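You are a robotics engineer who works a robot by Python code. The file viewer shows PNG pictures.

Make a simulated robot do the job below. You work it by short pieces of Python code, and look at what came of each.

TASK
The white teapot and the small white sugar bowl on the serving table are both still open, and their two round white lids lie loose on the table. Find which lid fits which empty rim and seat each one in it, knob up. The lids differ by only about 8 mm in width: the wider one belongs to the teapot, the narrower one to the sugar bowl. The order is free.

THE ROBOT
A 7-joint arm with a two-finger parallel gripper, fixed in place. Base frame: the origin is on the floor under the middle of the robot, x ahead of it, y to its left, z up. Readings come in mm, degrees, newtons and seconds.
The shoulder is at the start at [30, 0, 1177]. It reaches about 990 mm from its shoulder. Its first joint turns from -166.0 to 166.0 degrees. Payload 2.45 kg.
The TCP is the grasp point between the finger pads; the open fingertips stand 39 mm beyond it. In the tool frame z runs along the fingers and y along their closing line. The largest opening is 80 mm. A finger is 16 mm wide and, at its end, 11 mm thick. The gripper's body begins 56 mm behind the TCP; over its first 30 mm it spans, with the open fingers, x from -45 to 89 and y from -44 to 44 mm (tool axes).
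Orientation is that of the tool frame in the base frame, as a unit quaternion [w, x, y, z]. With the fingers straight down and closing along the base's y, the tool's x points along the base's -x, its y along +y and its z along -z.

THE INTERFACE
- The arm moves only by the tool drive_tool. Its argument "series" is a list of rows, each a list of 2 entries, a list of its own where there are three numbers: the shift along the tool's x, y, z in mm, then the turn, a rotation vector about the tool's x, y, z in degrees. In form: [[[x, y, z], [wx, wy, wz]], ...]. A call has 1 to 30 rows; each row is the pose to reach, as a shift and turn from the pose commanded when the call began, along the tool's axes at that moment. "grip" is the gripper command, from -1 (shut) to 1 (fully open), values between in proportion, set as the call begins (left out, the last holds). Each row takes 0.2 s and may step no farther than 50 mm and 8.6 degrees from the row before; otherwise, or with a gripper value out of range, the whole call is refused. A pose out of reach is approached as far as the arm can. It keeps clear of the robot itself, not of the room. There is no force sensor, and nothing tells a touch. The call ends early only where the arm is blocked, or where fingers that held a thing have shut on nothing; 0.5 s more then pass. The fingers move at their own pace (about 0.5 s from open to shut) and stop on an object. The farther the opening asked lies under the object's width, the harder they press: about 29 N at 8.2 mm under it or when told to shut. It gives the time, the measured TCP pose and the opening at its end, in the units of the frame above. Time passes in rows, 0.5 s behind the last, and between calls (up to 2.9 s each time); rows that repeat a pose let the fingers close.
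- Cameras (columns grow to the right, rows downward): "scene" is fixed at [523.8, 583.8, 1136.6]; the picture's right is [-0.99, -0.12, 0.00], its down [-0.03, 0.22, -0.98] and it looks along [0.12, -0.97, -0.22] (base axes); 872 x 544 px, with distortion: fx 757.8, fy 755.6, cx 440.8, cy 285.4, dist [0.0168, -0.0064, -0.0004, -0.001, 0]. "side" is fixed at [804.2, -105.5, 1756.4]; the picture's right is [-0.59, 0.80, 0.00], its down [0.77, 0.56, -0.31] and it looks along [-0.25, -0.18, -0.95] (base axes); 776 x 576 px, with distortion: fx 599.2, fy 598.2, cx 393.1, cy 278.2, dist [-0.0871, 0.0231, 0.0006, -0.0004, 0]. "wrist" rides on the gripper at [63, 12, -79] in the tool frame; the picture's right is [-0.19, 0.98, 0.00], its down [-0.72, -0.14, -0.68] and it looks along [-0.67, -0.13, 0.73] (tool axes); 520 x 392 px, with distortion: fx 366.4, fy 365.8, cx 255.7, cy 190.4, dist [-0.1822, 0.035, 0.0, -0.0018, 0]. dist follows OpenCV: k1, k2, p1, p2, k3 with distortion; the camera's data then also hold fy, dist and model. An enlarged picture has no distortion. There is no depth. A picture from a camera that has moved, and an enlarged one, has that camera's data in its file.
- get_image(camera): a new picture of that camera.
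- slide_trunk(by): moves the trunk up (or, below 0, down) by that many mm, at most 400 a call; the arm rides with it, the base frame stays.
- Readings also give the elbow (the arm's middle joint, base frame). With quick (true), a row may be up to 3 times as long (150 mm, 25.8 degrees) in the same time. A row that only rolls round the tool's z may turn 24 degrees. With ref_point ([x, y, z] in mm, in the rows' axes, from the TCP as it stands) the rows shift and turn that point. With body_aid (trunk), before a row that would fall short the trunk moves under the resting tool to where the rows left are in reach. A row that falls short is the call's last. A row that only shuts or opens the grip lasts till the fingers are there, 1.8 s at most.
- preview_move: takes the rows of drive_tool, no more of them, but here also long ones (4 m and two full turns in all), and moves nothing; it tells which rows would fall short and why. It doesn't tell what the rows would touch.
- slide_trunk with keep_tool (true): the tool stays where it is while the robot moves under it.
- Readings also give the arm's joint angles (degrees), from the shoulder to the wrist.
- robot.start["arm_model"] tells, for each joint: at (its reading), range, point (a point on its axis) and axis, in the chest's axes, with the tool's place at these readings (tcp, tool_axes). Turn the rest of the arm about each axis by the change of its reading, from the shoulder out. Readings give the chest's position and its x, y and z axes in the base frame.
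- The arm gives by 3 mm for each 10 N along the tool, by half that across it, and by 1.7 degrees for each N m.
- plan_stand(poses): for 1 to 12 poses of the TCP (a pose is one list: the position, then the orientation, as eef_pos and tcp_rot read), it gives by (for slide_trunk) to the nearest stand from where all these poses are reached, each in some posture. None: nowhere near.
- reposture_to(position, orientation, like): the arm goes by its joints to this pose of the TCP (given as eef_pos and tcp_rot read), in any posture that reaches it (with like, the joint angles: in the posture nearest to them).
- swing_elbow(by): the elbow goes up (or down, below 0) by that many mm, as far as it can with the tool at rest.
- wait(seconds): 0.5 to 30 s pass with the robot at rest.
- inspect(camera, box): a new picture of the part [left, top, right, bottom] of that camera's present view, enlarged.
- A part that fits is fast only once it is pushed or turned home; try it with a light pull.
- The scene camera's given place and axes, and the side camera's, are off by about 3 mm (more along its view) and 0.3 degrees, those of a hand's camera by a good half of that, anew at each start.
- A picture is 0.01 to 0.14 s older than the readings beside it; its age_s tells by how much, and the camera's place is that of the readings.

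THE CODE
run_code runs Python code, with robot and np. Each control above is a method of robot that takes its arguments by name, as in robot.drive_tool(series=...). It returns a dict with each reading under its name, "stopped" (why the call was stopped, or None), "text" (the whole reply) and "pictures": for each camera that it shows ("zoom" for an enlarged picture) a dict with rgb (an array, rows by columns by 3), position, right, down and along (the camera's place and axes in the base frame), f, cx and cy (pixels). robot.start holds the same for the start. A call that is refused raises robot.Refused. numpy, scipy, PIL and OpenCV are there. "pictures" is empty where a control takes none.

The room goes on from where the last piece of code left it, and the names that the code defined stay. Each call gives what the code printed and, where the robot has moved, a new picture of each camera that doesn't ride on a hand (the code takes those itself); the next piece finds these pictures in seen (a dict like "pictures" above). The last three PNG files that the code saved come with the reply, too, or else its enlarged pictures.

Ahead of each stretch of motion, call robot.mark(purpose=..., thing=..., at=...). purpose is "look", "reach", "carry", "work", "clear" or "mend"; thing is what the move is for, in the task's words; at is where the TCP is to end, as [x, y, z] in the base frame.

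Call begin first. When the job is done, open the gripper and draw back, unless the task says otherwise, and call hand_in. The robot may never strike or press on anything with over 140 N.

Request:
begin()

```text
The code runs in /workdir/runs/start0.
clock: 0.0
eef_pos: [416.7, 56.2, 1094.7]
tcp_rot: [0.0, 0.0, 1.0, 0.0]
opening: 80.0
joint angles: [-14.7, 12.4, -7.1, 128.8, 2.4, 38.9, 5.9]
elbow: [153.5, 30.0, 1562.2]
trunk travel left (down, up): [-205.0, 335.0]
chest position: [0.8, 0.0, 1175.8]
chest axes: [[1.0, 0.0003, -0.0003], [-0.0003, 1.0, 0.0], [0.0003, 0.0, 1.0]]
at 0 s; pictures: scene, side
```

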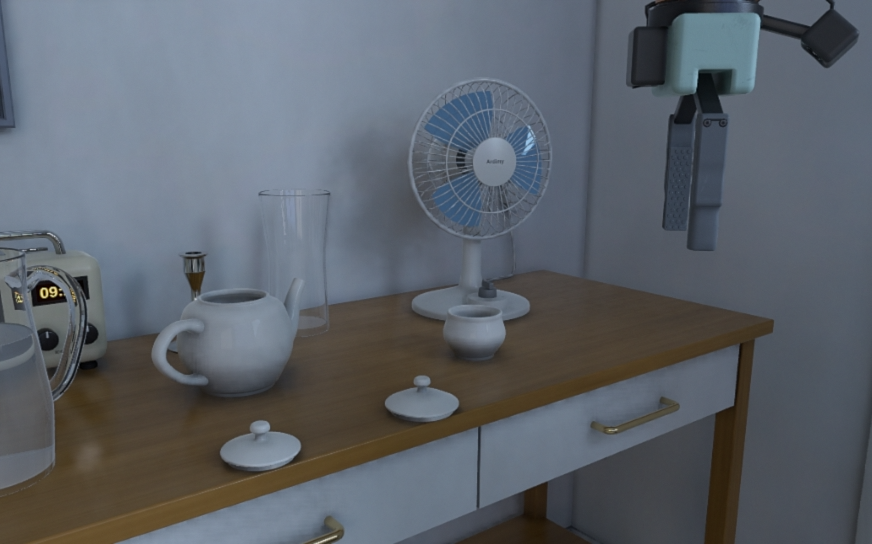

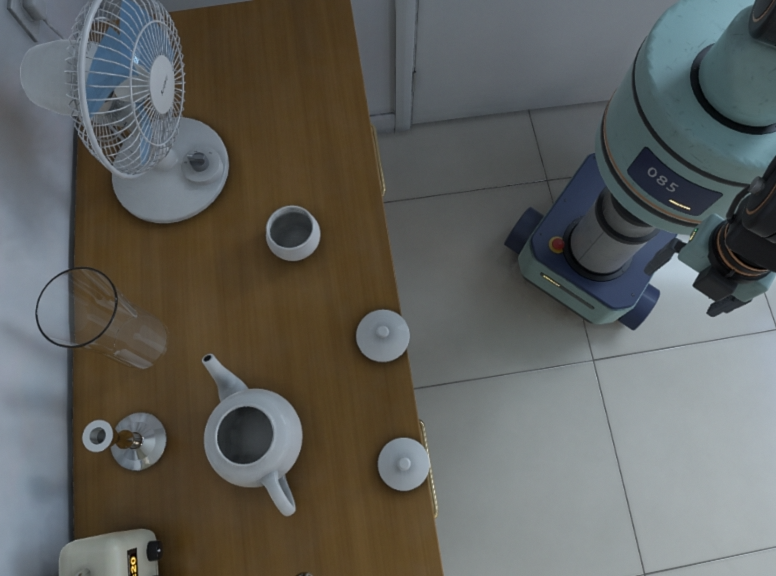

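```python
import numpy as np, cv2
from PIL import Image
print({k:v for k,v in robot.start.items() if k not in('pictures',)})
for c,p in robot.start['pictures'].items():
    print(c,{k:(v if k!='rgb' else v.shape) for k,v in p.items()})
Z={}
def zoom(name,cam,box):
    r=robot.inspect(camera=cam,box=box)
    p=r['pictures']['zoom']; Z[name]=p
    Image.fromarray(p['rgb']).save(name+'.png')
    print(name,{k:(v if k!='rgb' else v.shape) for k,v in p.items()})
    return p
zoom('sA','side',[343,296,423,376])
zoom('sB','side',[364,424,444,504])
zoom('cA','scene',[372,360,472,435])
```

```text
{'stopped': None, 'text': 'clock: 0.0\neef_pos: [416.7, 56.2, 1094.7]\ntcp_rot: [0.0, 0.0, 1.0, 0.0]\nopening: 80.0\njoint angles: [-14.7, 12.4, -7.1, 128.8, 2.4, 38.9, 5.9]\nelbow: [153.5, 30.0, 1562.2]\ntrunk travel left (down, up): [-205.0, 335.0]\nchest position: [0.8, 0.0, 1175.8]\nchest axes: [[1.0, 0.0003, -0.0003], [-0.0003, 1.0, 0.0], [0.0003, 0.0, 1.0]]', 'clock': 0.0, 'eef_pos': [416.7, 56.2, 1094.7], 'tcp_rot': [0.0, 0.0, 1.0, 0.0], 'opening': 80.0, 'joint angles': [-14.7, 12.4, -7.1, 128.8, 2.4, 38.9, 5.9], 'elbow': [153.5, 30.0, 1562.2], 'trunk travel left (down, up)': [-205.0, 335.0], 'chest position': [0.8, 0.0, 1175.8], 'chest axes': [[1.0, 0.0003, -0.0003], [-0.0003, 1.0, 0.0], [0.0003, 0.0, 1.0]], 'arm_model': {'at': [-14.66, 12.41, -7.05, 128.81, 2.42, 38.91, 5.88], 'range': [[-164.0, 164.0], [-84.0, 118.0], [-147.0, 147.0], [2.0, 147.0], [-164.0, 164.0], [-115.0, 115.0], [-172.0, 172.0]], 'point': [[29.7, 0.0, -172.8], [29.7, -0.1, 0.3], [54.9, 6.6, 119.1], [152.2, 27.0, 388.0], [257.4, 39.5, 319.6], [416.5, 56.0, 121.5], [416.5, 56.0, 51.5]], 'axis': [[0.0003, 0.0, -1.0], [-0.2531, 0.9674, 0.0], [0.2076, 0.0543, 0.9767], [-0.1351, 0.9905, -0.0264], [0.6249, 0.0645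, -0.778], [-0.1026, 0.9947, 0.0001], [0.0001, 0.0001, -1.0]], 'slides': [False, False, False, False, False, False, False], 'tcp': [416.6, 56.0, -82.1], 'tool_axes': [[-1.0, -0.0001, -0.0001], [-0.0001, 1.0, 0.0001], [0.0001, 0.0001, -1.0]]}}
scene {'position': array([ 523.8,  583.8, 1136.6]), 'right': array([-0.9927, -0.1202,  0.    ]), 'down': array([-0.026 ,  0.2151, -0.9762]), 'along': array([ 0.1174, -0.9692, -0.2167]), 'f': 757.8, 'cx': 440.8, 'cy': 285.4, 'fy': 755.6, 'dist': array([ 0.0168, -0.0064, -0.0004, -0.001 ,  0.    ]), 'model': 'radial', 'age_s': 0.122, 'rgb': (544, 872, 3)}
wrist {'position': array([ 353.5,   69.1, 1172.2]), 'right': array([ 1.934e-01,  9.811e-01, -4.000e-04]), 'down': array([ 0.7183, -0.1413,  0.6811]), 'along': array([ 0.6682, -0.132 , -0.7322]), 'f': 366.4, 'cx': 255.7, 'cy': 190.4, 'fy': 365.8, 'dist': array([-0.1822,  0.035 ,  0.    , -0.0018,  0.    ]), 'model': 'radial', 'age_s': 0.118, 'rgb': (392, 520, 3)}
side {'position': array([ 804.2, -105.5, 1756.4]), 'right': array([-0.5936,  0.8048,  0.    ]), 'down': array([ 0.7651,  0.5643, -0.31  ]), 'along': array([-0.2495, -0.184 , -0.9507]), 'f': 599.2, 'cx': 393.1, 'cy': 278.2, 'fy': 598.2, 'dist': array([-0.0871,  0.0231,  0.0006, -0.0004,  0.    ]), 'model': 'radial', 'age_s': 0.117, 'rgb': (576, 776, 3)}
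sA {'position': array([ 804.2, -105.5, 1756.4]), 'right': array([-0.5936,  0.8048,  0.    ]), 'down': array([ 0.7651,  0.5643, -0.31  ]), 'along': array([-0.2495, -0.184 , -0.9507]), 'f': 4304.6, 'cx': 460.8, 'cy': -128.1, 'age_s': 0.117, 'rgb': (577, 776, 3)}
sB {'position': array([ 804.2, -105.5, 1756.4]), 'right': array([-0.5936,  0.8048,  0.    ]), 'down': array([ 0.7651,  0.5643, -0.31  ]), 'along': array([-0.2495, -0.184 , -0.9507]), 'f': 4203.5, 'cx': 310.3, 'cy': -1029.4, 'age_s': 0.117, 'rgb': (577, 776, 3)}
cA {'position': array([ 523.8,  583.8, 1136.6]), 'right': array([-0.9927, -0.1202,  0.    ]), 'down': array([-0.026 ,  0.2151, -0.9762]), 'along': array([ 0.1174, -0.9692, -0.2167]), 'f': 5488.0, 'cx': 571.8, 'cy': -541.4, 'age_s': 0.122, 'rgb': (545, 872, 3)}
at 0 s; pictures: sA.png, sB.png, cA.png
```

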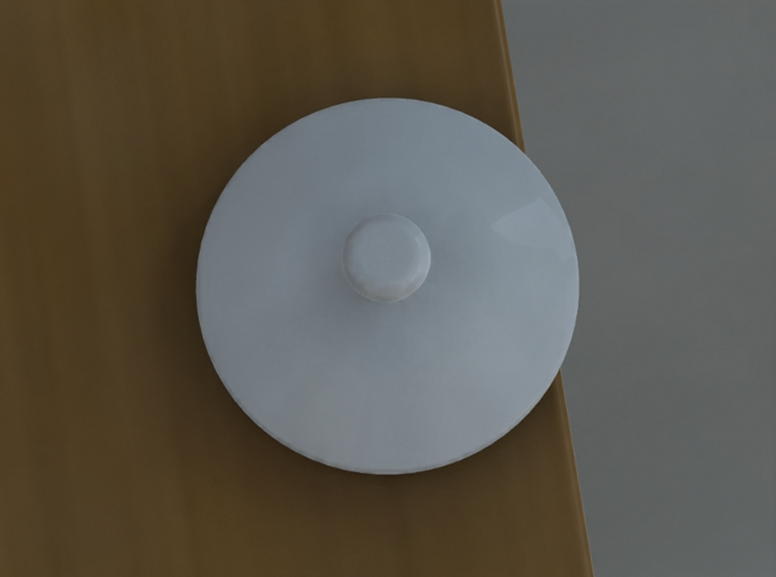

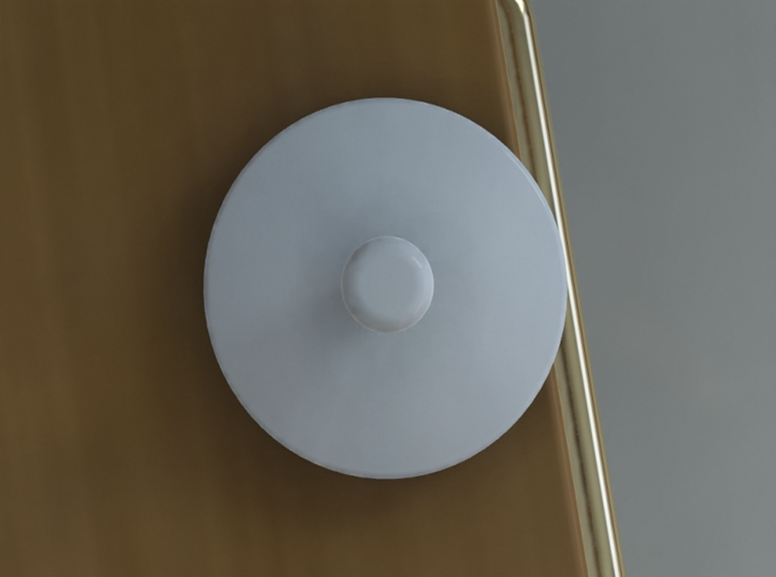

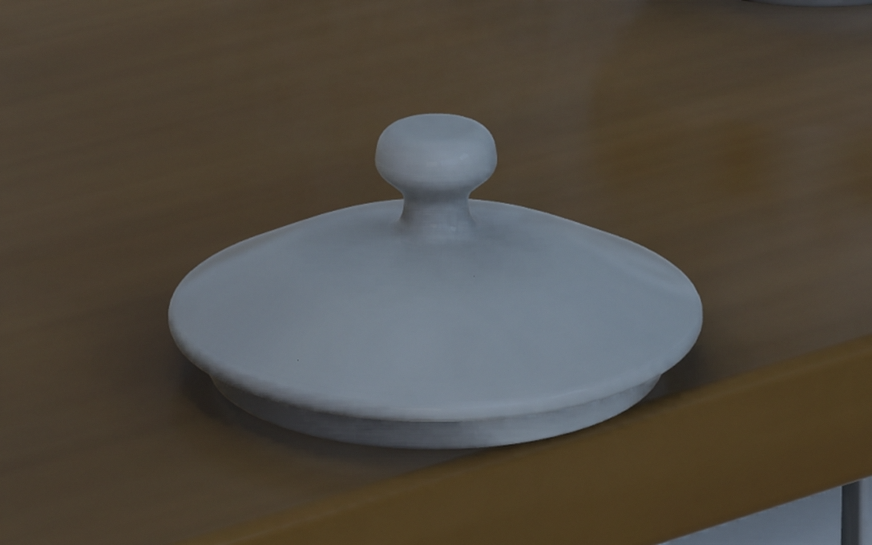

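```python
zoom('cB','scene',[210,408,310,483])
zoom('cT','scene',[145,265,315,405])
zoom('cS','scene',[424,293,524,368])
```

```text
cB {'position': array([ 523.8,  583.8, 1136.6]), 'right': array([-0.9927, -0.1202,  0.    ]), 'down': array([-0.026 ,  0.2151, -0.9762]), 'along': array([ 0.1174, -0.9692, -0.2167]), 'f': 5494.2, 'cx': 1743.3, 'cy': -889.5, 'age_s': 0.122, 'rgb': (545, 872, 3)}
cT {'position': array([ 523.8,  583.8, 1136.6]), 'right': array([-0.9927, -0.1202,  0.    ]), 'down': array([-0.026 ,  0.2151, -0.9762]), 'along': array([ 0.1174, -0.9692, -0.2167]), 'f': 2945.4, 'cx': 1252.9, 'cy': 79.2, 'age_s': 0.122, 'rgb': (545, 872, 3)}
cS {'position': array([ 523.8,  583.8, 1136.6]), 'right': array([-0.9927, -0.1202,  0.    ]), 'down': array([-0.026 ,  0.2151, -0.9762]), 'along': array([ 0.1174, -0.9692, -0.2167]), 'f': 5488.0, 'cx': 195.5, 'cy': -55.1, 'age_s': 0.122, 'rgb': (545, 872, 3)}
at 0 s; pictures: cB.png, cT.png, cS.png
```

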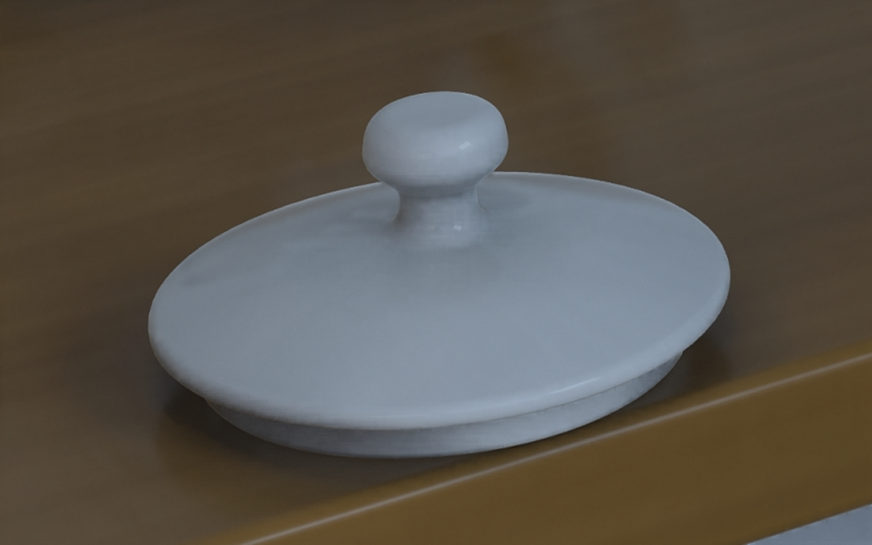

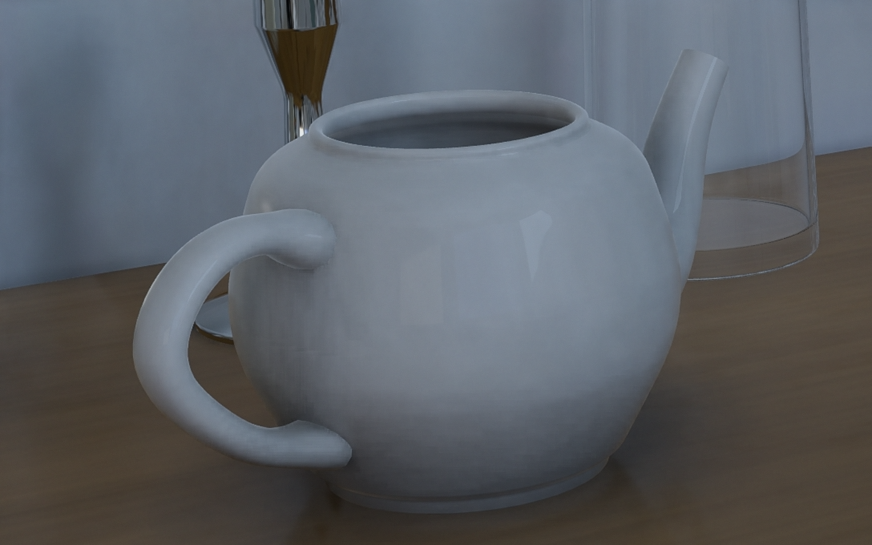

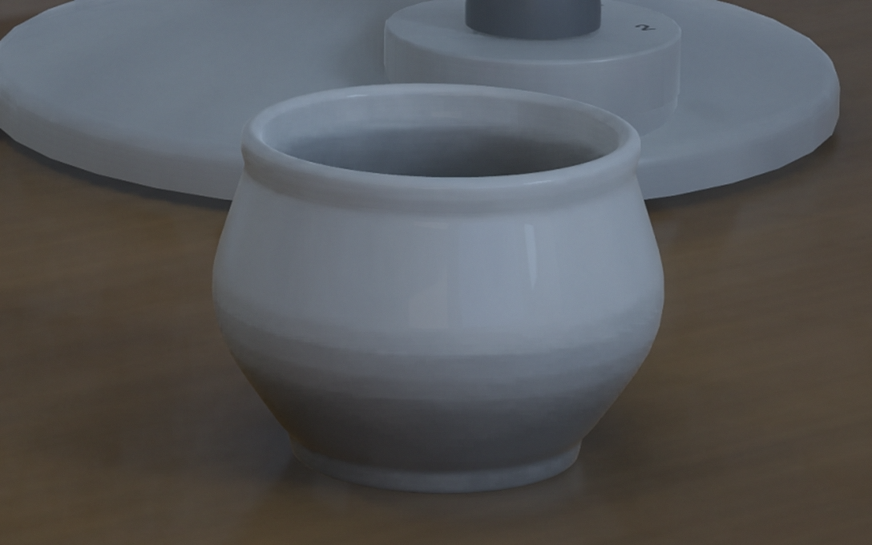

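```python
zoom('sT','side',[195,382,310,495])
zoom('sS','side',[252,193,332,273])
Image.fromarray(robot.start['pictures']['wrist']['rgb']).save('w0.png')
```

```text
sT {'position': array([ 804.2, -105.5, 1756.4]), 'right': array([-0.5936,  0.8048,  0.    ]), 'down': array([ 0.7651,  0.5643, -0.31  ]), 'along': array([-0.2495, -0.184 , -0.9507]), 'f': 2954.7, 'cx': 1091.8, 'cy': -514.9, 'age_s': 0.117, 'rgb': (577, 776, 3)}
sS {'position': array([ 804.2, -105.5, 1756.4]), 'right': array([-0.5936,  0.8048,  0.    ]), 'down': array([ 0.7651,  0.5643, -0.31  ]), 'along': array([-0.2495, -0.184 , -0.9507]), 'f': 4281.1, 'cx': 1113.5, 'cy': 614.1, 'age_s': 0.117, 'rgb': (577, 776, 3)}
at 0 s; pictures: sT.png, sS.png, w0.png
```

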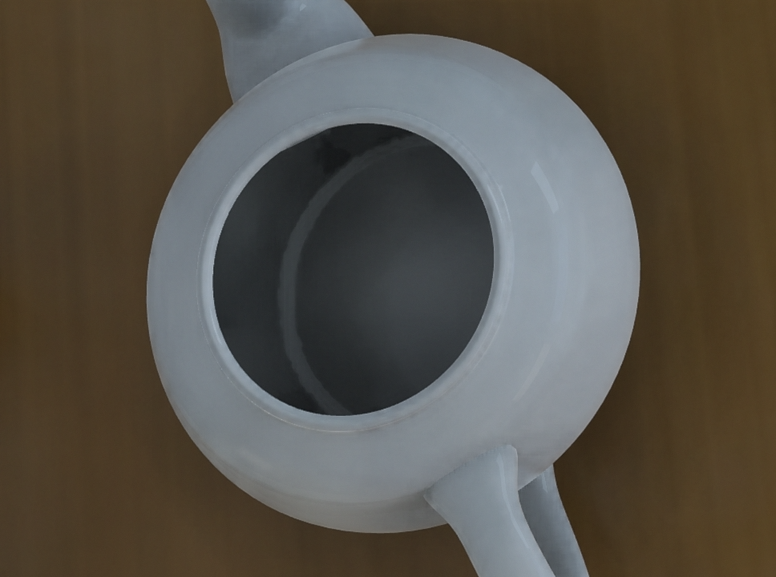

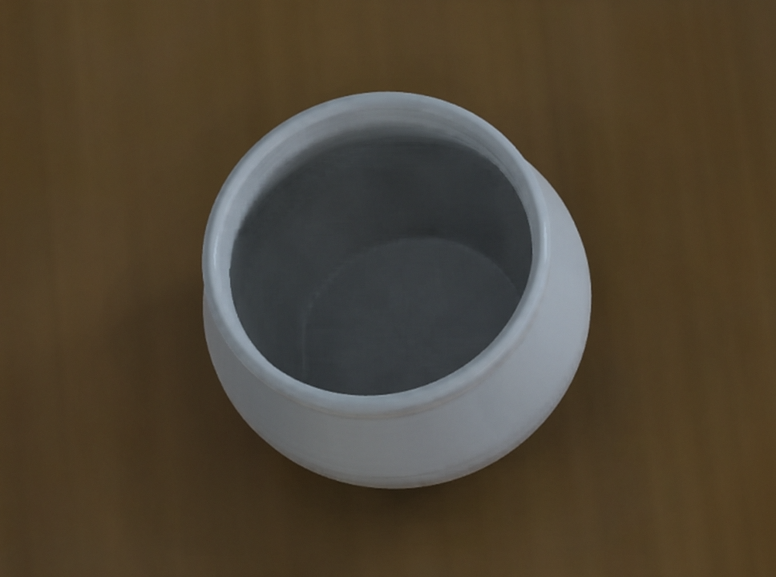

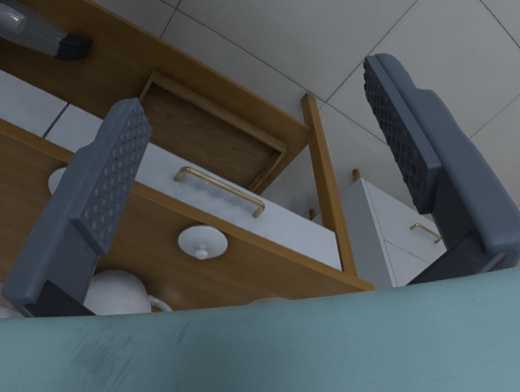

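```python
from scipy.optimize import least_squares
from scipy.spatial.transform import Rotation as Rot
from scipy import ndimage as ndi
def Rm(p): 
    M=np.array([p['right'],p['down'],p['along']]); u,s,vt=np.linalg.svd(M); return u@vt
def proj(p,X):
    X=np.atleast_2d(X).astype(float); c=(X-p['position'])@Rm(p).T
    x=c[:,0]/c[:,2]; y=c[:,1]/c[:,2]
    if 'dist' in p:
        k1,k2,p1,p2,k3=p['dist']; r2=x*x+y*y; q=1+k1*r2+k2*r2**2+k3*r2**3
        x,y=x*q+2*p1*x*y+p2*(r2+2*x*x), y*q+p1*(r2+2*y*y)+2*p2*x*y
    return np.c_[p['cx']+p['f']*x,p['cy']+p.get('fy',p['f'])*y]
def ray(p,uv):
    uv=np.atleast_2d(uv).astype(float)
    K=np.array([[p['f'],0,p['cx']],[0,p.get('fy',p['f']),p['cy']],[0,0,1]])
    if 'dist' in p: xy=cv2.undistortPointsIter(uv[:,None,:],K,np.array(p['dist'],float),None,None,(3,100,1e-9))[:,0]
    else: xy=(uv-K[:2,2])/p['f']
    d=np.c_[xy,np.ones(len(xy))]@Rm(p); return d/np.linalg.norm(d,axis=1)[:,None]
def tri(obs):
    A=np.zeros((3,3));b=np.zeros(3)
    for p,uv in obs:
        d=ray(p,uv)[0]; M=np.eye(3)-np.outer(d,d); A+=M;b+=M@p['position']
    X=np.linalg.solve(A,b)
    return X,[np.linalg.norm(np.cross(X-p['position'],ray(p,uv)[0])) for p,uv in obs]
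def onz(p,uv,z):
    d=ray(p,uv); return p['position']+d*((z-p['position'][2])/d[:,2])[:,None]
print('A knob top',tri([(Z['sA'],(387,254)),(Z['cA'],(436,131))]))
print('B knob top',tri([(Z['sB'],(388,284)),(Z['cB'],(435,114))]))
print('A disc',tri([(Z['sA'],(387.5,286)),(Z['cA'],(436,313))]))
print('B disc',tri([(Z['sB'],(386,288)),(Z['cB'],(439,300))]))
print('T rim',tri([(Z['sT'],(353,269)),(Z['cT'],(449,121))]))
print('S rim',tri([(Z['sS'],(377,250)),(Z['cS'],(441,134))]))
def edge(p,c,r0,r1,angs,sign=-1,ch='b'):
    im=p['rgb'].astype(float)
    g=im[...,2] if ch=='b' else im.mean(2)
    g=ndi.gaussian_filter(g,1.0); out=[]
    for a in np.radians(angs):
        rs=np.arange(r0,r1,0.25); v=ndi.map_coordinates(g,[c[1]+rs*np.sin(a),c[0]+rs*np.cos(a)],order=1)
        i=np.argmax(sign*np.gradient(v)); out.append((c[0]+rs[i]*np.cos(a),c[1]+rs[i]*np.sin(a)))
    return np.array(out)
def circ(P):
    f=lambda q:np.hypot(P[:,0]-q[0],P[:,1]-q[1])-q[2]
    s=least_squares(f,[*P[:,:2].mean(0),30],loss='soft_l1',f_scale=0.1); return np.round(s.x,2),np.round(np.median(abs(s.fun)),3)
E={}
E['sA']=edge(Z['sA'],(387,286),170,205,np.arange(0,360,5))
E['sB']=edge(Z['sB'],(386,288),170,200,np.arange(0,360,5))
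E['sT']=edge(Z['sT'],(353,269),125,160,np.arange(0,360,5),sign=1)
for n in ('sA','sB'):
    for z in (865,870,875,880): print(n,z,circ(onz(Z[n],E[n],z)))
```

```text
A knob top (array([ 644.86132175, -243.48082301,  840.87878109]), [np.float64(1.085344606683846), np.float64(1.0853446066836836)])
B knob top (array([786.67340722, -98.70289113, 837.71922881]), [np.float64(1.3366989957856756), np.float64(1.3366989957859827)])
A disc (array([ 645.14456111, -243.71595747,  809.78684399]), [np.float64(1.0036377447575628), np.float64(1.0036377447574854)])
B disc (array([787.21180734, -98.30420391, 810.33008092]), [np.float64(1.5312960818772876), np.float64(1.531296081877062)])
T rim (array([ 888.0023821 , -295.81653782,  919.44986661]), [np.float64(1.3314764266599282), np.float64(1.331476426660292)])
S rim (array([ 600.69603051, -461.97171044,  866.25657683]), [np.float64(1.0720125640456208), np.float64(1.072012564045518)])
sA 865 (array([ 653.03, -236.31,   40.49]), np.float64(0.033))
sA 870 (array([ 653.88, -235.57,   40.27]), np.float64(0.033))
sA 875 (array([ 654.73, -234.84,   40.04]), np.float64(0.033))
sA 880 (array([ 655.58, -234.1 ,   39.81]), np.float64(0.033))
sB 865 (array([786.53, -99.71,  36.84]), np.float64(0.041))
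sB 870 (array([786.62, -99.74,  36.63]), np.float64(0.041))
sB 875 (array([786.72, -99.77,  36.43]), np.float64(0.041))
sB 880 (array([786.82, -99.8 ,  36.22]), np.float64(0.041))
at 0 s; pictures: none, as the robot has not moved
```

```python
for z in (805,810,812,815):
    print(z,circ(onz(Z['sA'],E['sA'],z)),circ(onz(Z['sB'],E['sB'],z)))
for z in (915,918,921): print('T inner',z,circ(onz(Z['sT'],E['sT'],z)))
E['sS']=edge(Z['sS'],(377,253),150,190,np.arange(185,315,3))
for z in (862,865,868): print('S outer',z,circ(onz(Z['sS'],E['sS'],z)))
E['sSi']=edge(Z['sS'],(377,253),125,165,np.arange(-10,130,3),sign=1)
for z in (862,865,868): print('S inner',z,circ(onz(Z['sS'],E['sSi'],z)))
# side silhouettes -> r,z
def rz(p,uv,cxy):
    d=ray(p,uv); o=p['position']; t=((np.array(cxy)-o[:2])@d[:,:2].T)/(d[:,:2]**2).sum(1)
    X=o+d*t[:,None]; n=np.c_[-d[:,1],d[:,0]]; n/=np.linalg.norm(n,axis=1)[:,None]
    return np.round(np.c_[((X[:,:2]-cxy)*n).sum(1),X[:,2]],1)
print('A',rz(Z['cA'],[(168,316),(703,312),(375,158),(497,158),(402,203),(469,203),(436,131),(211,376),(661,376),(216,388),(655,388),(395,232),(478,232)],(644.8,-243.5)))
print('B',rz(Z['cB'],[(148,325),(731,278),(362,150),(508,138),(399,203),(477,197),(435,114),(206,400),(684,352),(390,232),(488,225)],(786.7,-98.7)))
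print('T',rz(Z['cT'],[(309,131),(589,113),(323,130),(575,114)],(888,-295.8)))
print('S',rz(Z['cS'],[(242,140),(641,145),(262,128),(622,135),(293,455),(580,458)],(600.7,-462)))
```

```text
805 (array([ 642.86, -245.11,   43.22]), np.float64(0.036)) (array([785.34, -99.32,  39.32]), np.float64(0.043))
810 (array([ 643.7 , -244.38,   42.99]), np.float64(0.035)) (array([785.44, -99.35,  39.11]), np.float64(0.042))
812 (array([ 644.04, -244.08,   42.9 ]), np.float64(0.035)) (array([785.48, -99.36,  39.03]), np.float64(0.042))
815 (array([ 644.55, -243.64,   42.76]), np.float64(0.035)) (array([785.54, -99.38,  38.9 ]), np.float64(0.042))
T inner 915 (array([ 886.87, -297.65,   38.74]), np.float64(0.164))
T inner 918 (array([ 886.57, -296.97,   38.61]), np.float64(0.164))
T inner 921 (array([ 886.28, -296.28,   38.47]), np.float64(0.163))
S outer 862 (array([ 598.85, -463.66,   39.63]), np.float64(0.032))
S outer 865 (array([ 599.54, -462.46,   39.5 ]), np.float64(0.032))
S outer 868 (array([ 600.23, -461.26,   39.36]), np.float64(0.031))
S inner 862 (array([ 598.58, -464.59,   35.52]), np.float64(0.052))
S inner 865 (array([ 599.27, -463.39,   35.4 ]), np.float64(0.052))
S inner 868 (array([ 599.96, -462.18,   35.28]), np.float64(0.051))
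A [[ 44.5 810.5]
 [-41.8 810.2]
 [ 10.9 836.2]
 [ -8.6 836. ]
 [  6.7 828.5]
 [ -4.1 828.4]
 [  1.1 840.6]
 [ 37.7 799.9]
 [-35.1 799.1]
 [ 36.9 797.8]
 [-34.1 797. ]
 [  7.8 823.6]
 [ -5.5 823.5]]
B [[ 40.9 811.9]
 [-37.7 809.9]
 [ 11.3 833.5]
 [ -8.3 833.2]
 [  6.8 825.2]
 [ -3.7 824.9]
 [  1.3 837.7]
 [ 34.  799.7]
 [-30.8 799.2]
 [  8.2 821. ]
 [ -5.  820.6]]
T [[ 44.1 919.4]
 [-42.4 919.8]
 [ 39.8 919.4]
 [-38.  919.6]]
S [[ 40.2 864.6]
 [-38.3 864.5]
 [ 36.3 867.1]
 [-34.5 866.5]
 [ 29.9 799.6]
 [-27.3 799.8]]
at 0 s; pictures: none, as the robot has not moved
```

```python
zoom('cG','scene',[620,60,780,260])
zoom('sG','side',[630,200,776,330])
for n,uv,c in (('cA',(436,448),(644.8-1.2,-243.5)),('cB',(410,458),(786.7-1.5,-98.7)),('cS',(436,492),(600.7-1,-462))):
    for z in (793,795,797,799):
        X=onz(Z[n],uv,z)[0]; print(n,z,np.round(np.hypot(*(X[:2]-c)),1))
```

```text
cG {'position': array([ 523.8,  583.8, 1136.6]), 'right': array([-0.9927, -0.1202,  0.    ]), 'down': array([-0.026 ,  0.2151, -0.9762]), 'along': array([ 0.1174, -0.9692, -0.2167]), 'f': 2063.8, 'cx': -268.8, 'cy': 614.1, 'age_s': 0.122, 'rgb': (545, 872, 3)}
sG {'position': array([ 804.2, -105.5, 1756.4]), 'right': array([-0.5936,  0.8048,  0.    ]), 'down': array([ 0.7651,  0.5643, -0.31  ]), 'along': array([-0.2495, -0.184 , -0.9507]), 'f': 2562.6, 'cx': -975.3, 'cy': 348.0, 'age_s': 0.117, 'rgb': (577, 776, 3)}
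cA 793 15.8
cA 795 20.5
cA 797 25.3
cA 799 30.0
cB 793 14.6
cB 795 18.1
cB 797 21.9
cB 799 25.8
cS 793 3.7
cS 795 9.2
cS 797 15.2
cS 799 21.2
at 0 s; pictures: cG.png, sG.png
```

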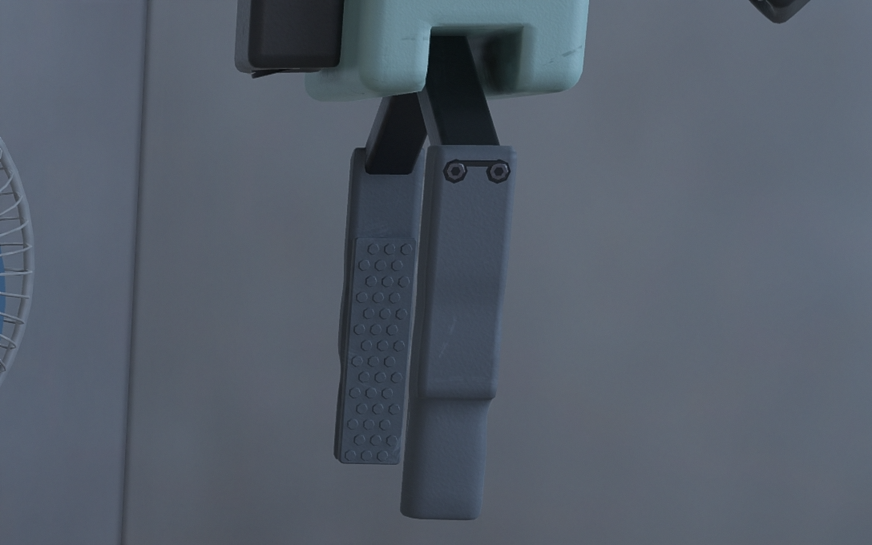

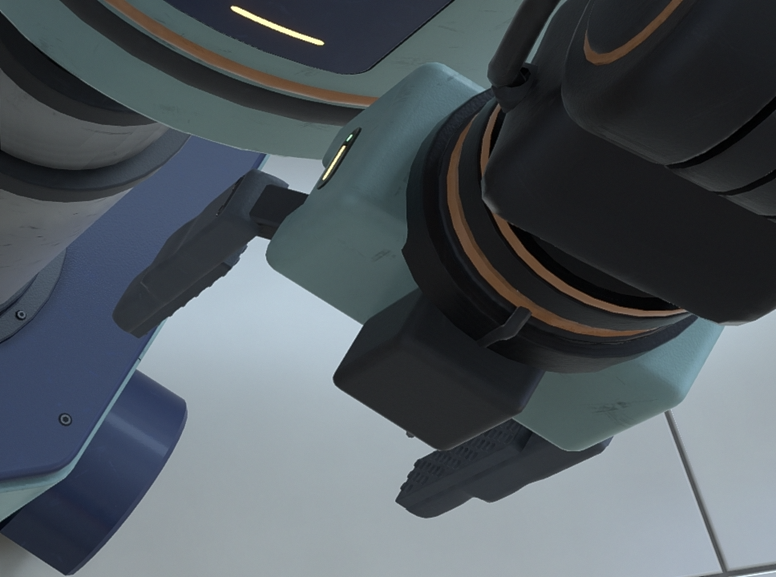

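```python
def q2R(q): return Rot.from_quat([q[1],q[2],q[3],q[0]]).as_matrix()
def R2q(R): x,y,z,w=Rot.from_matrix(R).as_quat(); return [w,x,y,z]
def draw(p,curves,name,scale=1):
    im=p['rgb'].astype(float); im=np.clip(im*1.6,0,255).astype(np.uint8)
    if scale!=1: im=cv2.resize(im,None,fx=scale,fy=scale,interpolation=cv2.INTER_CUBIC)
    for C in curves:
        for u in (proj(p,C)+.5)*scale-.5:
            if np.all(abs(u)<5000): cv2.circle(im,(int(round(u[0]*16)),int(round(u[1]*16))),14,(255,0,0),-1,cv2.LINE_AA,4)
    Image.fromarray(im).save(name+'.png')
def ring(c,r,z,n=48):
    a=np.linspace(0,2*np.pi,n,endpoint=False); return np.c_[c[0]+r*np.cos(a),c[1]+r*np.sin(a),np.full(n,z)]
def seg(a,b,n=6): return np.linspace(a,b,n)
def tips(pos,R,op,L=39):
    out=[]
    for s in (-1,1):
        c=[(-8,s*op/2,L),(8,s*op/2,L),(8,s*(op/2+11),L),(-8,s*(op/2+11),L)]
        for i in range(4): out.append(seg(c[i],c[(i+1)%4])@R.T+pos)
        for x in (-8,8): out.append(seg((x,s*op/2,L),(x,s*op/2,0))@R.T+pos)
    return out
P0=np.array(robot.start['eef_pos']);R0=q2R(robot.start['tcp_rot'])
draw(Z['cG'],tips(P0,R0,80),'o1');draw(Z['sG'],tips(P0,R0,80),'o2');draw(robot.start['pictures']['wrist'],tips(P0,R0,80),'o3',2)
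def Ryaw(y): return Rot.from_euler('z',y,degrees=True).as_matrix()@R0
for yaw in (0,-30,-60,-90,90):
    q=R2q(Ryaw(yaw))
    print(yaw,robot.plan_stand(poses=[[645,-243,868,*q],[887,-296,980,*q],[887,-296,1030,*q],[786,-99,865,*q],[600,-462,925,*q]])['text'])
```

```text
0 by: None
-30 by: None
-60 by: None
-90 by: None
90 by: None
at 0 s; pictures: scene, side, o1.png, o2.png, o3.png
```

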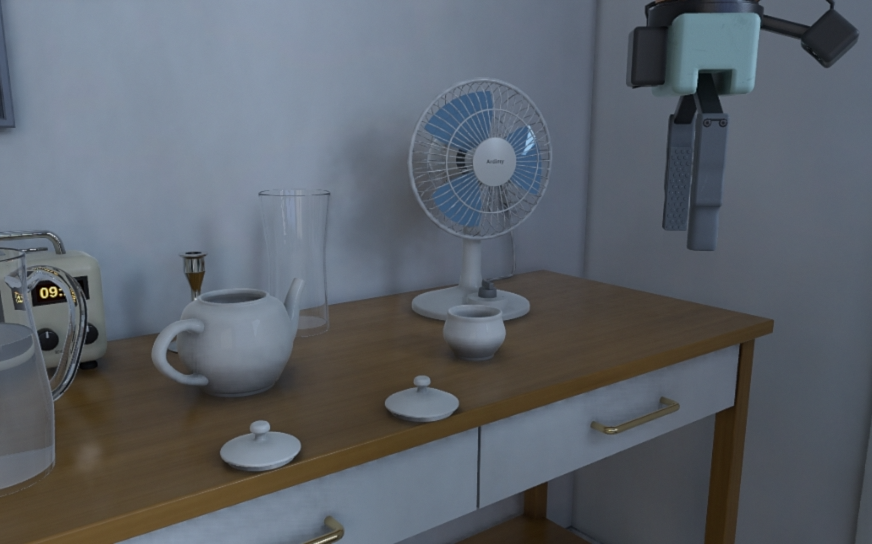

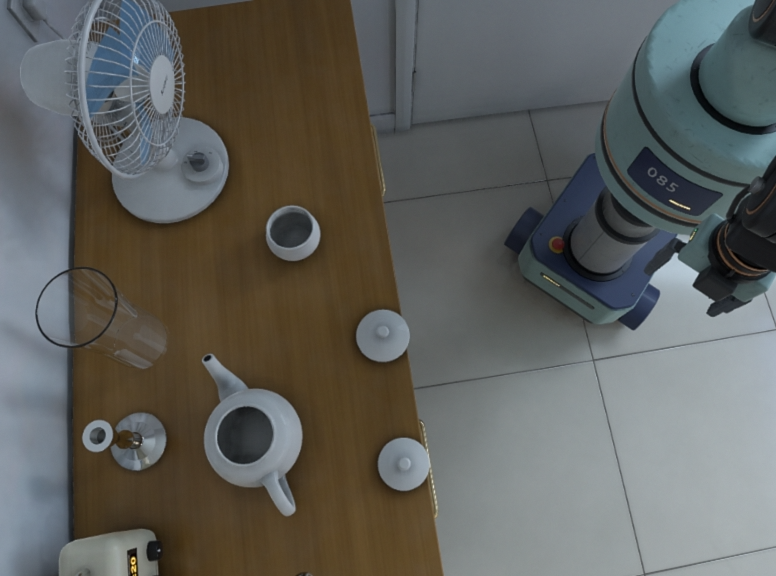

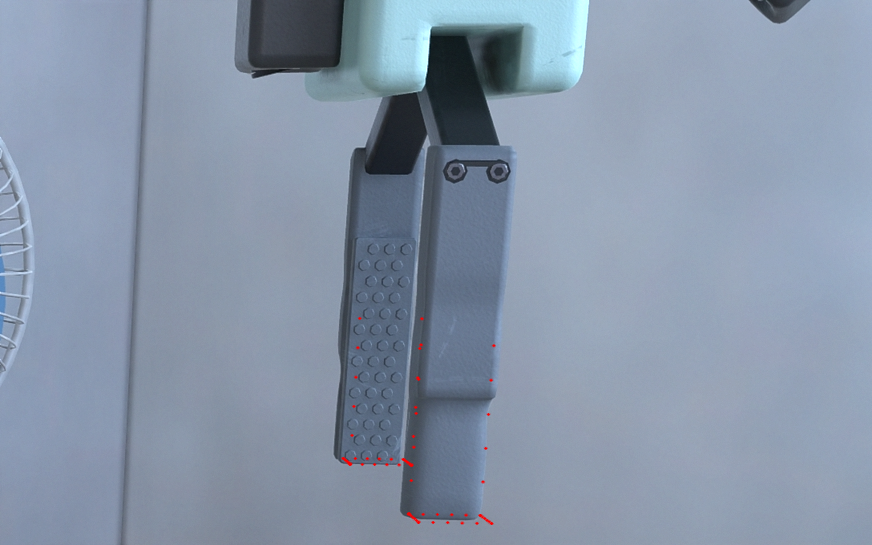

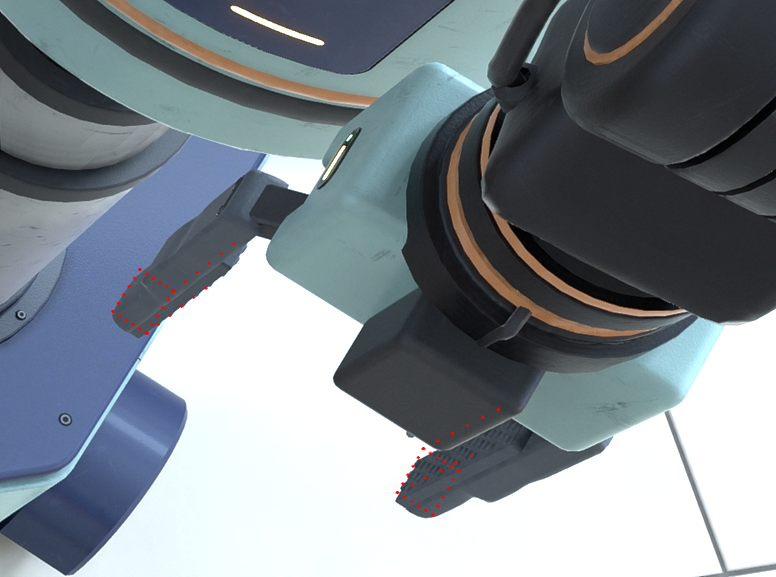

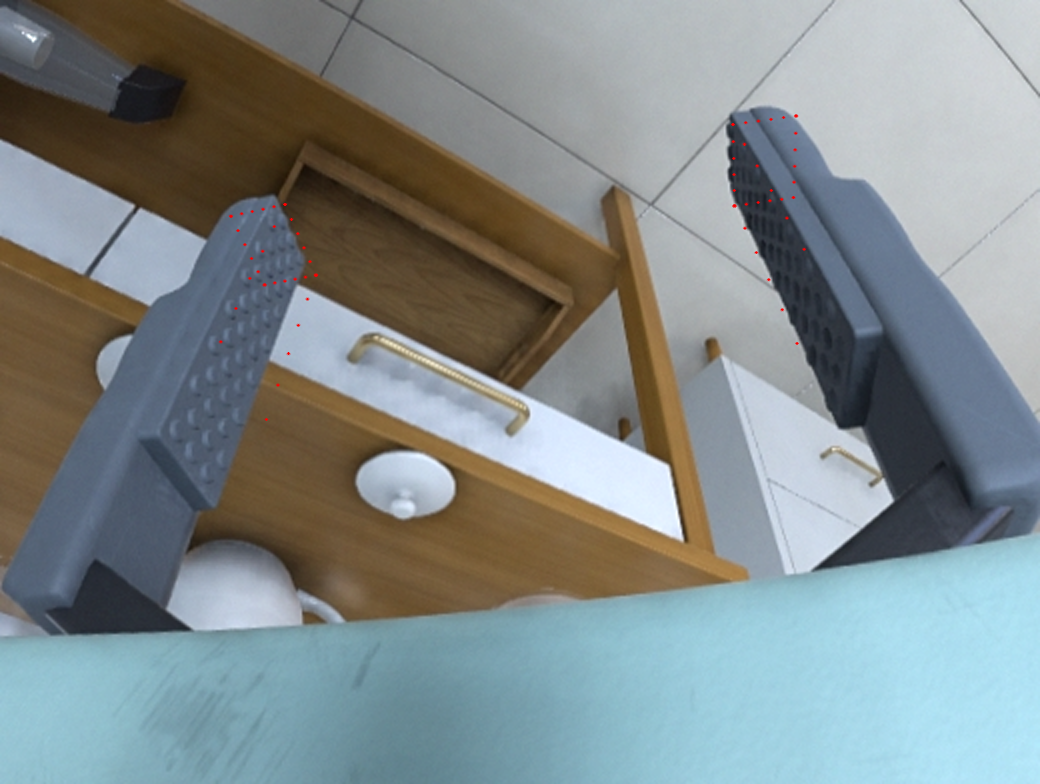

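```python
from scipy.spatial.transform import Slerp
from scipy.interpolate import splprep, splev
def Rtool(yaw,tilt): return Rot.from_euler('z',yaw,degrees=True).as_matrix()@Rot.from_euler('y',-tilt,degrees=True).as_matrix()@R0
cmdP=P0.copy();cmdR=R0.copy()
def row(P,R): return [list(map(float,cmdR.T@(np.array(P)-cmdP))),list(map(float,Rot.from_matrix(cmdR.T@R).as_rotvec(degrees=True)))]
kA=np.array([644.3,-244.0,836.0]);kB=np.array([785.8,-99.2,833.3]);rT=np.array([886.8,-296.5,921]);rS=np.array([600,-462.3,867])
for tilt in (38,42,46):
    R=Rtool(-20,tilt); g=lambda k:np.array(k)-32*R[:,2]
    pts=[g(kA)-40*R[:,2],g(kA),g(kA)+[0,0,100],g(rT)+[0,0,70],g(rT)+[0,0,27],g(kB)-40*R[:,2],g(kB),g(rS)+[0,0,70],g(rS)+[0,0,24]]
    print(tilt,R[:,2].round(2),robot.preview_move(series=[row(p,R) for p in pts])['text'])
S0=robot.start['pictures']
print('spout',tri([(S0['scene'],(298,280)),(S0['side'],(208,358))]))
print('vase top',tri([(S0['scene'],(294,193)),(S0['side'],(77,307))]))
print('fan hub',tri([(S0['scene'],(495,161)),(S0['side'],(163,85))]))
print('pitcher',onz(S0['scene'],[(55,465),(0,495)],802))
print('edge',onz(S0['side'],[(351,0),(443,575)],802))
```

```text
38 [ 0.58 -0.21 -0.79] every row is in reach
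42 [ 0.63 -0.23 -0.74] every row is in reach
46 [ 0.68 -0.25 -0.69] every row is in reach
spout (array([ 839.35468804, -407.91980693,  917.63452752]), [np.float64(2.7487040596638206), np.float64(2.7487040596636745)])
vase top (array([ 887.99493443, -553.7109656 , 1022.71363262]), [np.float64(1.4465678756591407), np.float64(1.446567875659047)])
fan hub (array([ 585.87237935, -662.31719786, 1067.7424631 ]), [np.float64(0.2462637707153898), np.float64(0.24626377071535016)])
pitcher [[982.5028568  -57.20392994 802.        ]
 [994.47650681   4.96080167 802.        ]]
edge [[ 127.31374915 -710.31846224  802.        ]
 [ 879.61078061   41.29297207  802.        ]]
at 0 s; pictures: scene, side
```

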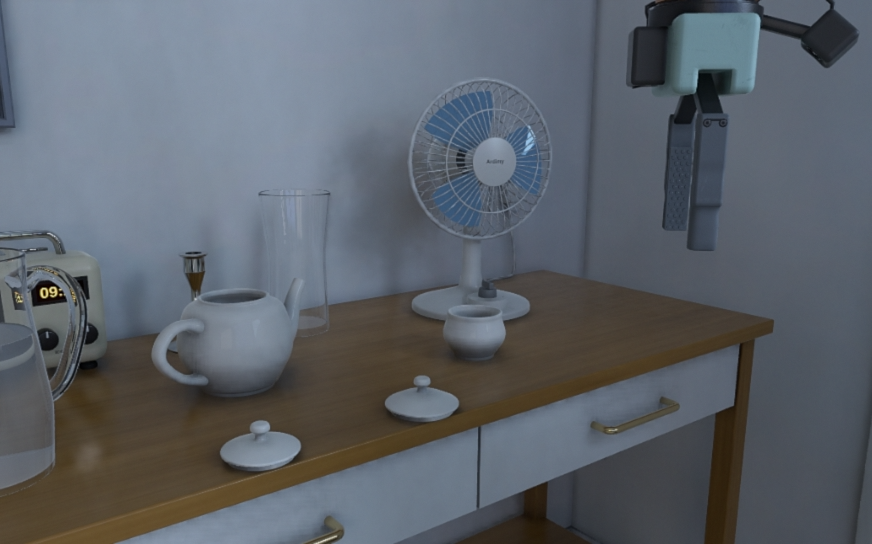

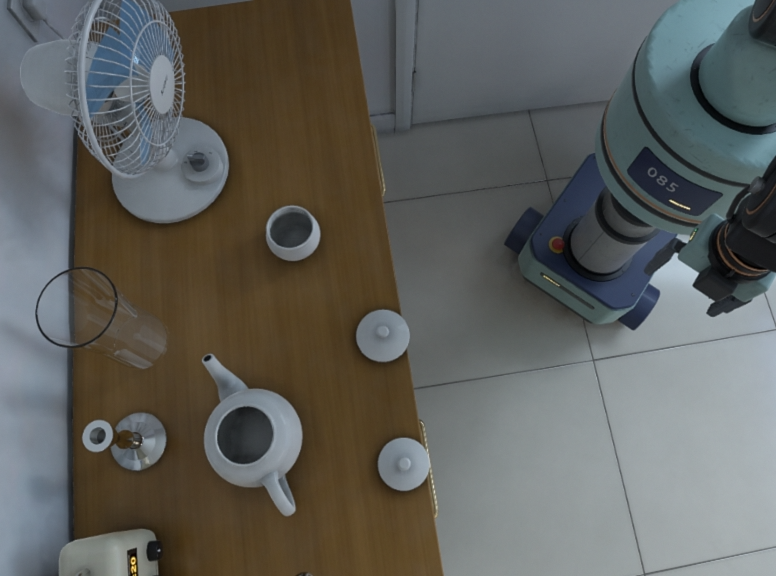

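```python
def path(vias,R=None,step=38,nmin=3):
    R=cmdR if R is None else R
    W=np.array([cmdP]+[np.array(v,float) for v in vias])
    # Bezier through end points, vias as control points
    from scipy.special import comb
    t=np.linspace(0,1,400)[:,None]; n=len(W)-1
    C=sum(comb(n,i)*t**i*(1-t)**(n-i)*W[i] for i in range(n+1))
    s=np.r_[0,np.cumsum(np.linalg.norm(np.diff(C,axis=0),axis=1))]
    ang=np.degrees(Rot.from_matrix(cmdR.T@R).magnitude())
    N=int(min(30,max(nmin,np.ceil(1.5*s[-1]/step),np.ceil(1.5*ang/7))))
    u=np.arange(1,N+1)/N; u=3*u**2-2*u**3
    sl=Slerp([0,1],Rot.from_matrix([cmdR,R]))
    return [(np.array([np.interp(x*s[-1],s,C[:,k]) for k in range(3)]),sl(min(x,1)).as_matrix()) for x in u]
def go(vias,R=None,grip=None,step=38,nmin=3):
    global cmdP,cmdR,last
    pp=path(vias,R,step,nmin); kw={} if grip is None else {'grip':grip}
    last=robot.drive_tool(series=[row(*x) for x in pp],**kw)
    cmdP,cmdR=pp[-1]
    print(last['text']);print('stopped',last['stopped'],'cmd',cmdP.round(1),'rot err',Rot.from_matrix(q2R(last['tcp_rot'])@cmdR.T).as_rotvec(degrees=True).round(2))
    return last
RG=Rtool(-20,40); az=RG[:,2]
pre=kA-(32+35)*az
robot.mark(purpose='reach',thing='wider lid (teapot lid)',at=list(map(float,kA-32*az)))
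go([pre-110*az,pre],RG,grip=0.0,step=45)
zoom('cA1','scene',[372,315,502,435])
w=robot.get_image(camera='wrist')['pictures']['wrist'];Z['w1']=w
Pm=np.array(last['eef_pos']);Rmm=q2R(last['tcp_rot'])
modelA=[ring(kA,43,810.5),ring(kA,9.75,836,24)]
draw(w,tips(Pm,Rmm,last['opening'])+modelA,'o1',2)
draw(Z['cA1'],tips(Pm,Rmm,last['opening'])+modelA,'o2')
```

```text
clock: 3.3
eef_pos: [603.5, -229.2, 886.1]
tcp_rot: [0.335, 0.163, 0.926, -0.059]
opening: 40.1
joint angles: [27.7, 52.8, 6.7, 111.4, 4.4, -23.7, -10.3]
elbow: [338.4, -155.8, 1389.7]
joints allow a turn about the tool's z of: [300.0, -290.0]
trunk travel left (down, up): [-205.0, 335.0]
chest position: [0.9, -0.2, 1175.8]
chest axes: [[1.0, 0.0003, -0.0004], [-0.0003, 1.0, 0.0001], [0.0004, -0.0001, 1.0]]
stopped None cmd [ 603.8 -229.3  887.3] rot err [0.07 0.21 0.03]
cA1 {'position': array([ 523.8,  583.8, 1136.6]), 'right': array([-0.9927, -0.1202,  0.    ]), 'down': array([-0.026 ,  0.2151, -0.9762]), 'along': array([ 0.1174, -0.9692, -0.2167]), 'f': 3432.9, 'cx': 452.9, 'cy': -134.7, 'age_s': 0.13, 'rgb': (545, 872, 3)}
at 3 s; pictures: scene, side, cA1.png, o1.png, o2.png
```

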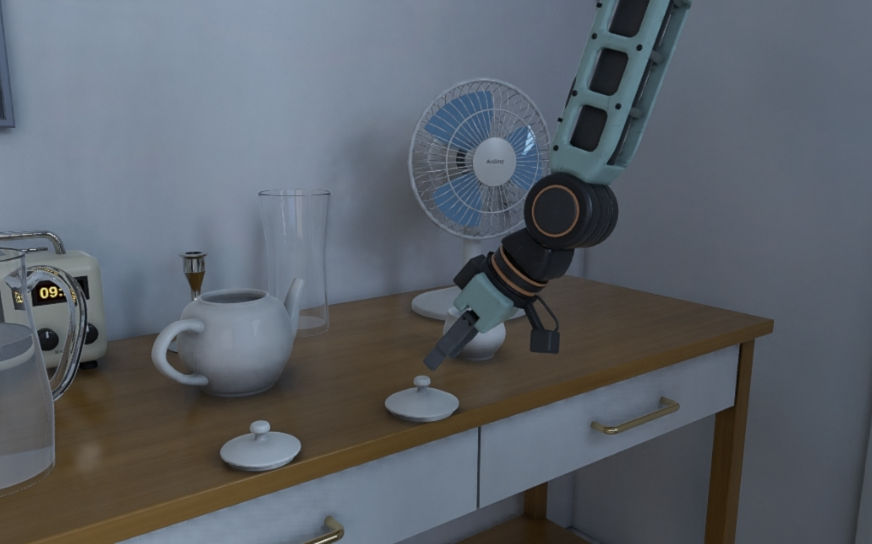

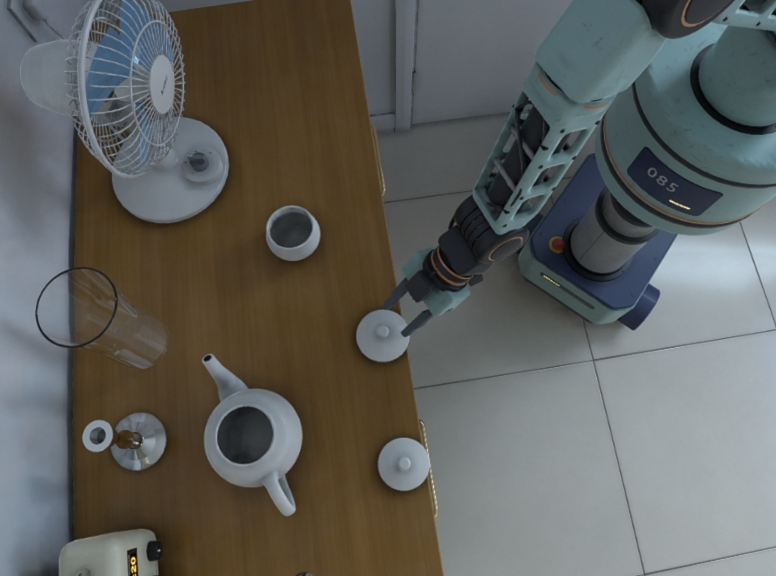

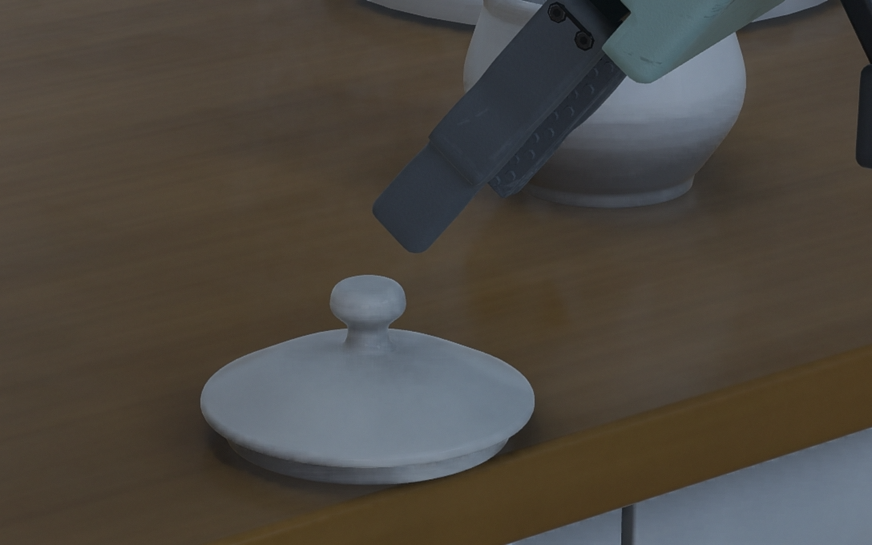

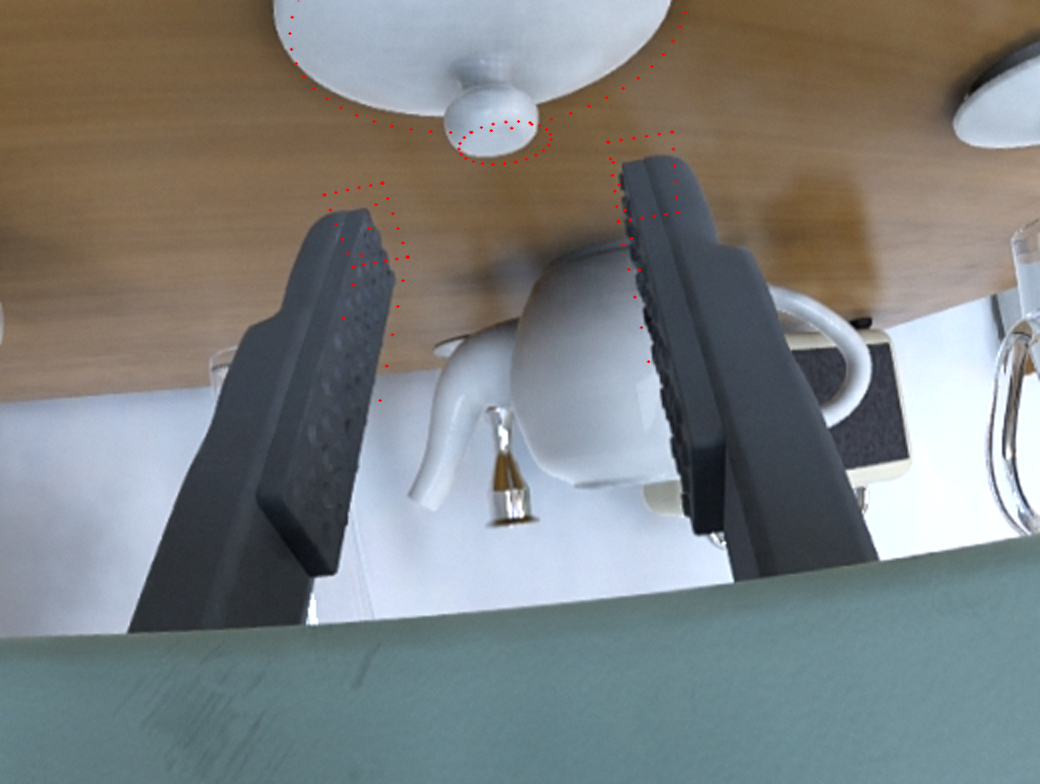

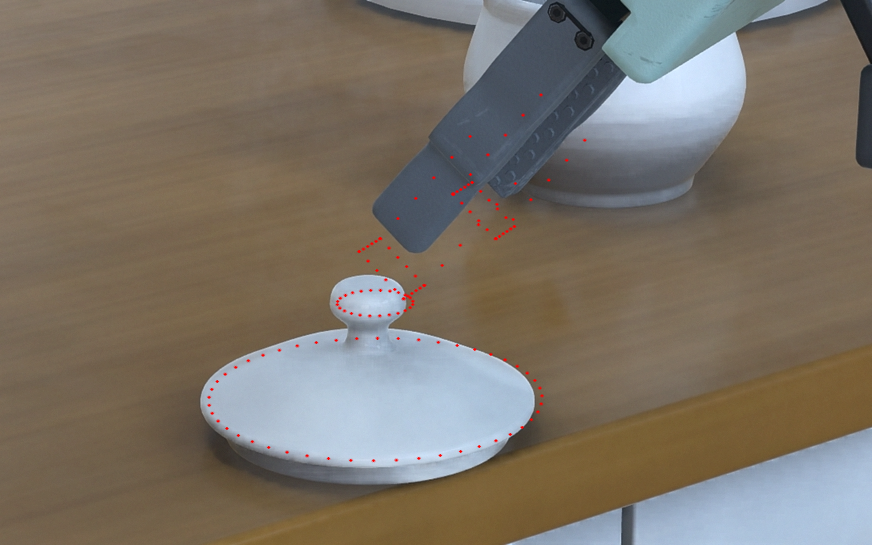

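```python
zoom('cG1','scene',[410,265,530,395])
zoom('sG1','side',[365,240,475,350])
zoom('wG1','wrist',[120,20,400,300])
for n in ('cG1','sG1','wG1'): draw(Z[n],[],n,2 if n[0]=='w' else 1.5)
```

```text
cG1 {'position': array([ 523.8,  583.8, 1136.6]), 'right': array([-0.9927, -0.1202,  0.    ]), 'down': array([-0.026 ,  0.2151, -0.9762]), 'along': array([ 0.1174, -0.9692, -0.2167]), 'f': 3168.5, 'cx': 313.8, 'cy': 85.3, 'age_s': 0.13, 'rgb': (545, 872, 3)}
sG1 {'position': array([ 804.2, -105.5, 1756.4]), 'right': array([-0.5936,  0.8048,  0.    ]), 'down': array([ 0.7651,  0.5643, -0.31  ]), 'along': array([-0.2495, -0.184 , -0.9507]), 'f': 3130.9, 'cx': 246.8, 'cy': 200.4, 'age_s': 0.126, 'rgb': (577, 776, 3)}
wG1 {'position': array([ 515.6, -182.2,  905.7]), 'right': array([0.4742, 0.8716, 0.1242]), 'down': array([ 0.0609, -0.1732,  0.983 ]), 'along': array([ 0.8783, -0.4586, -0.1352]), 'f': 478.9, 'cx': 252.7, 'cy': 240.8, 'age_s': 0.127, 'rgb': (392, 520, 3)}
at 3 s; pictures: cG1.png, sG1.png, wG1.png
```

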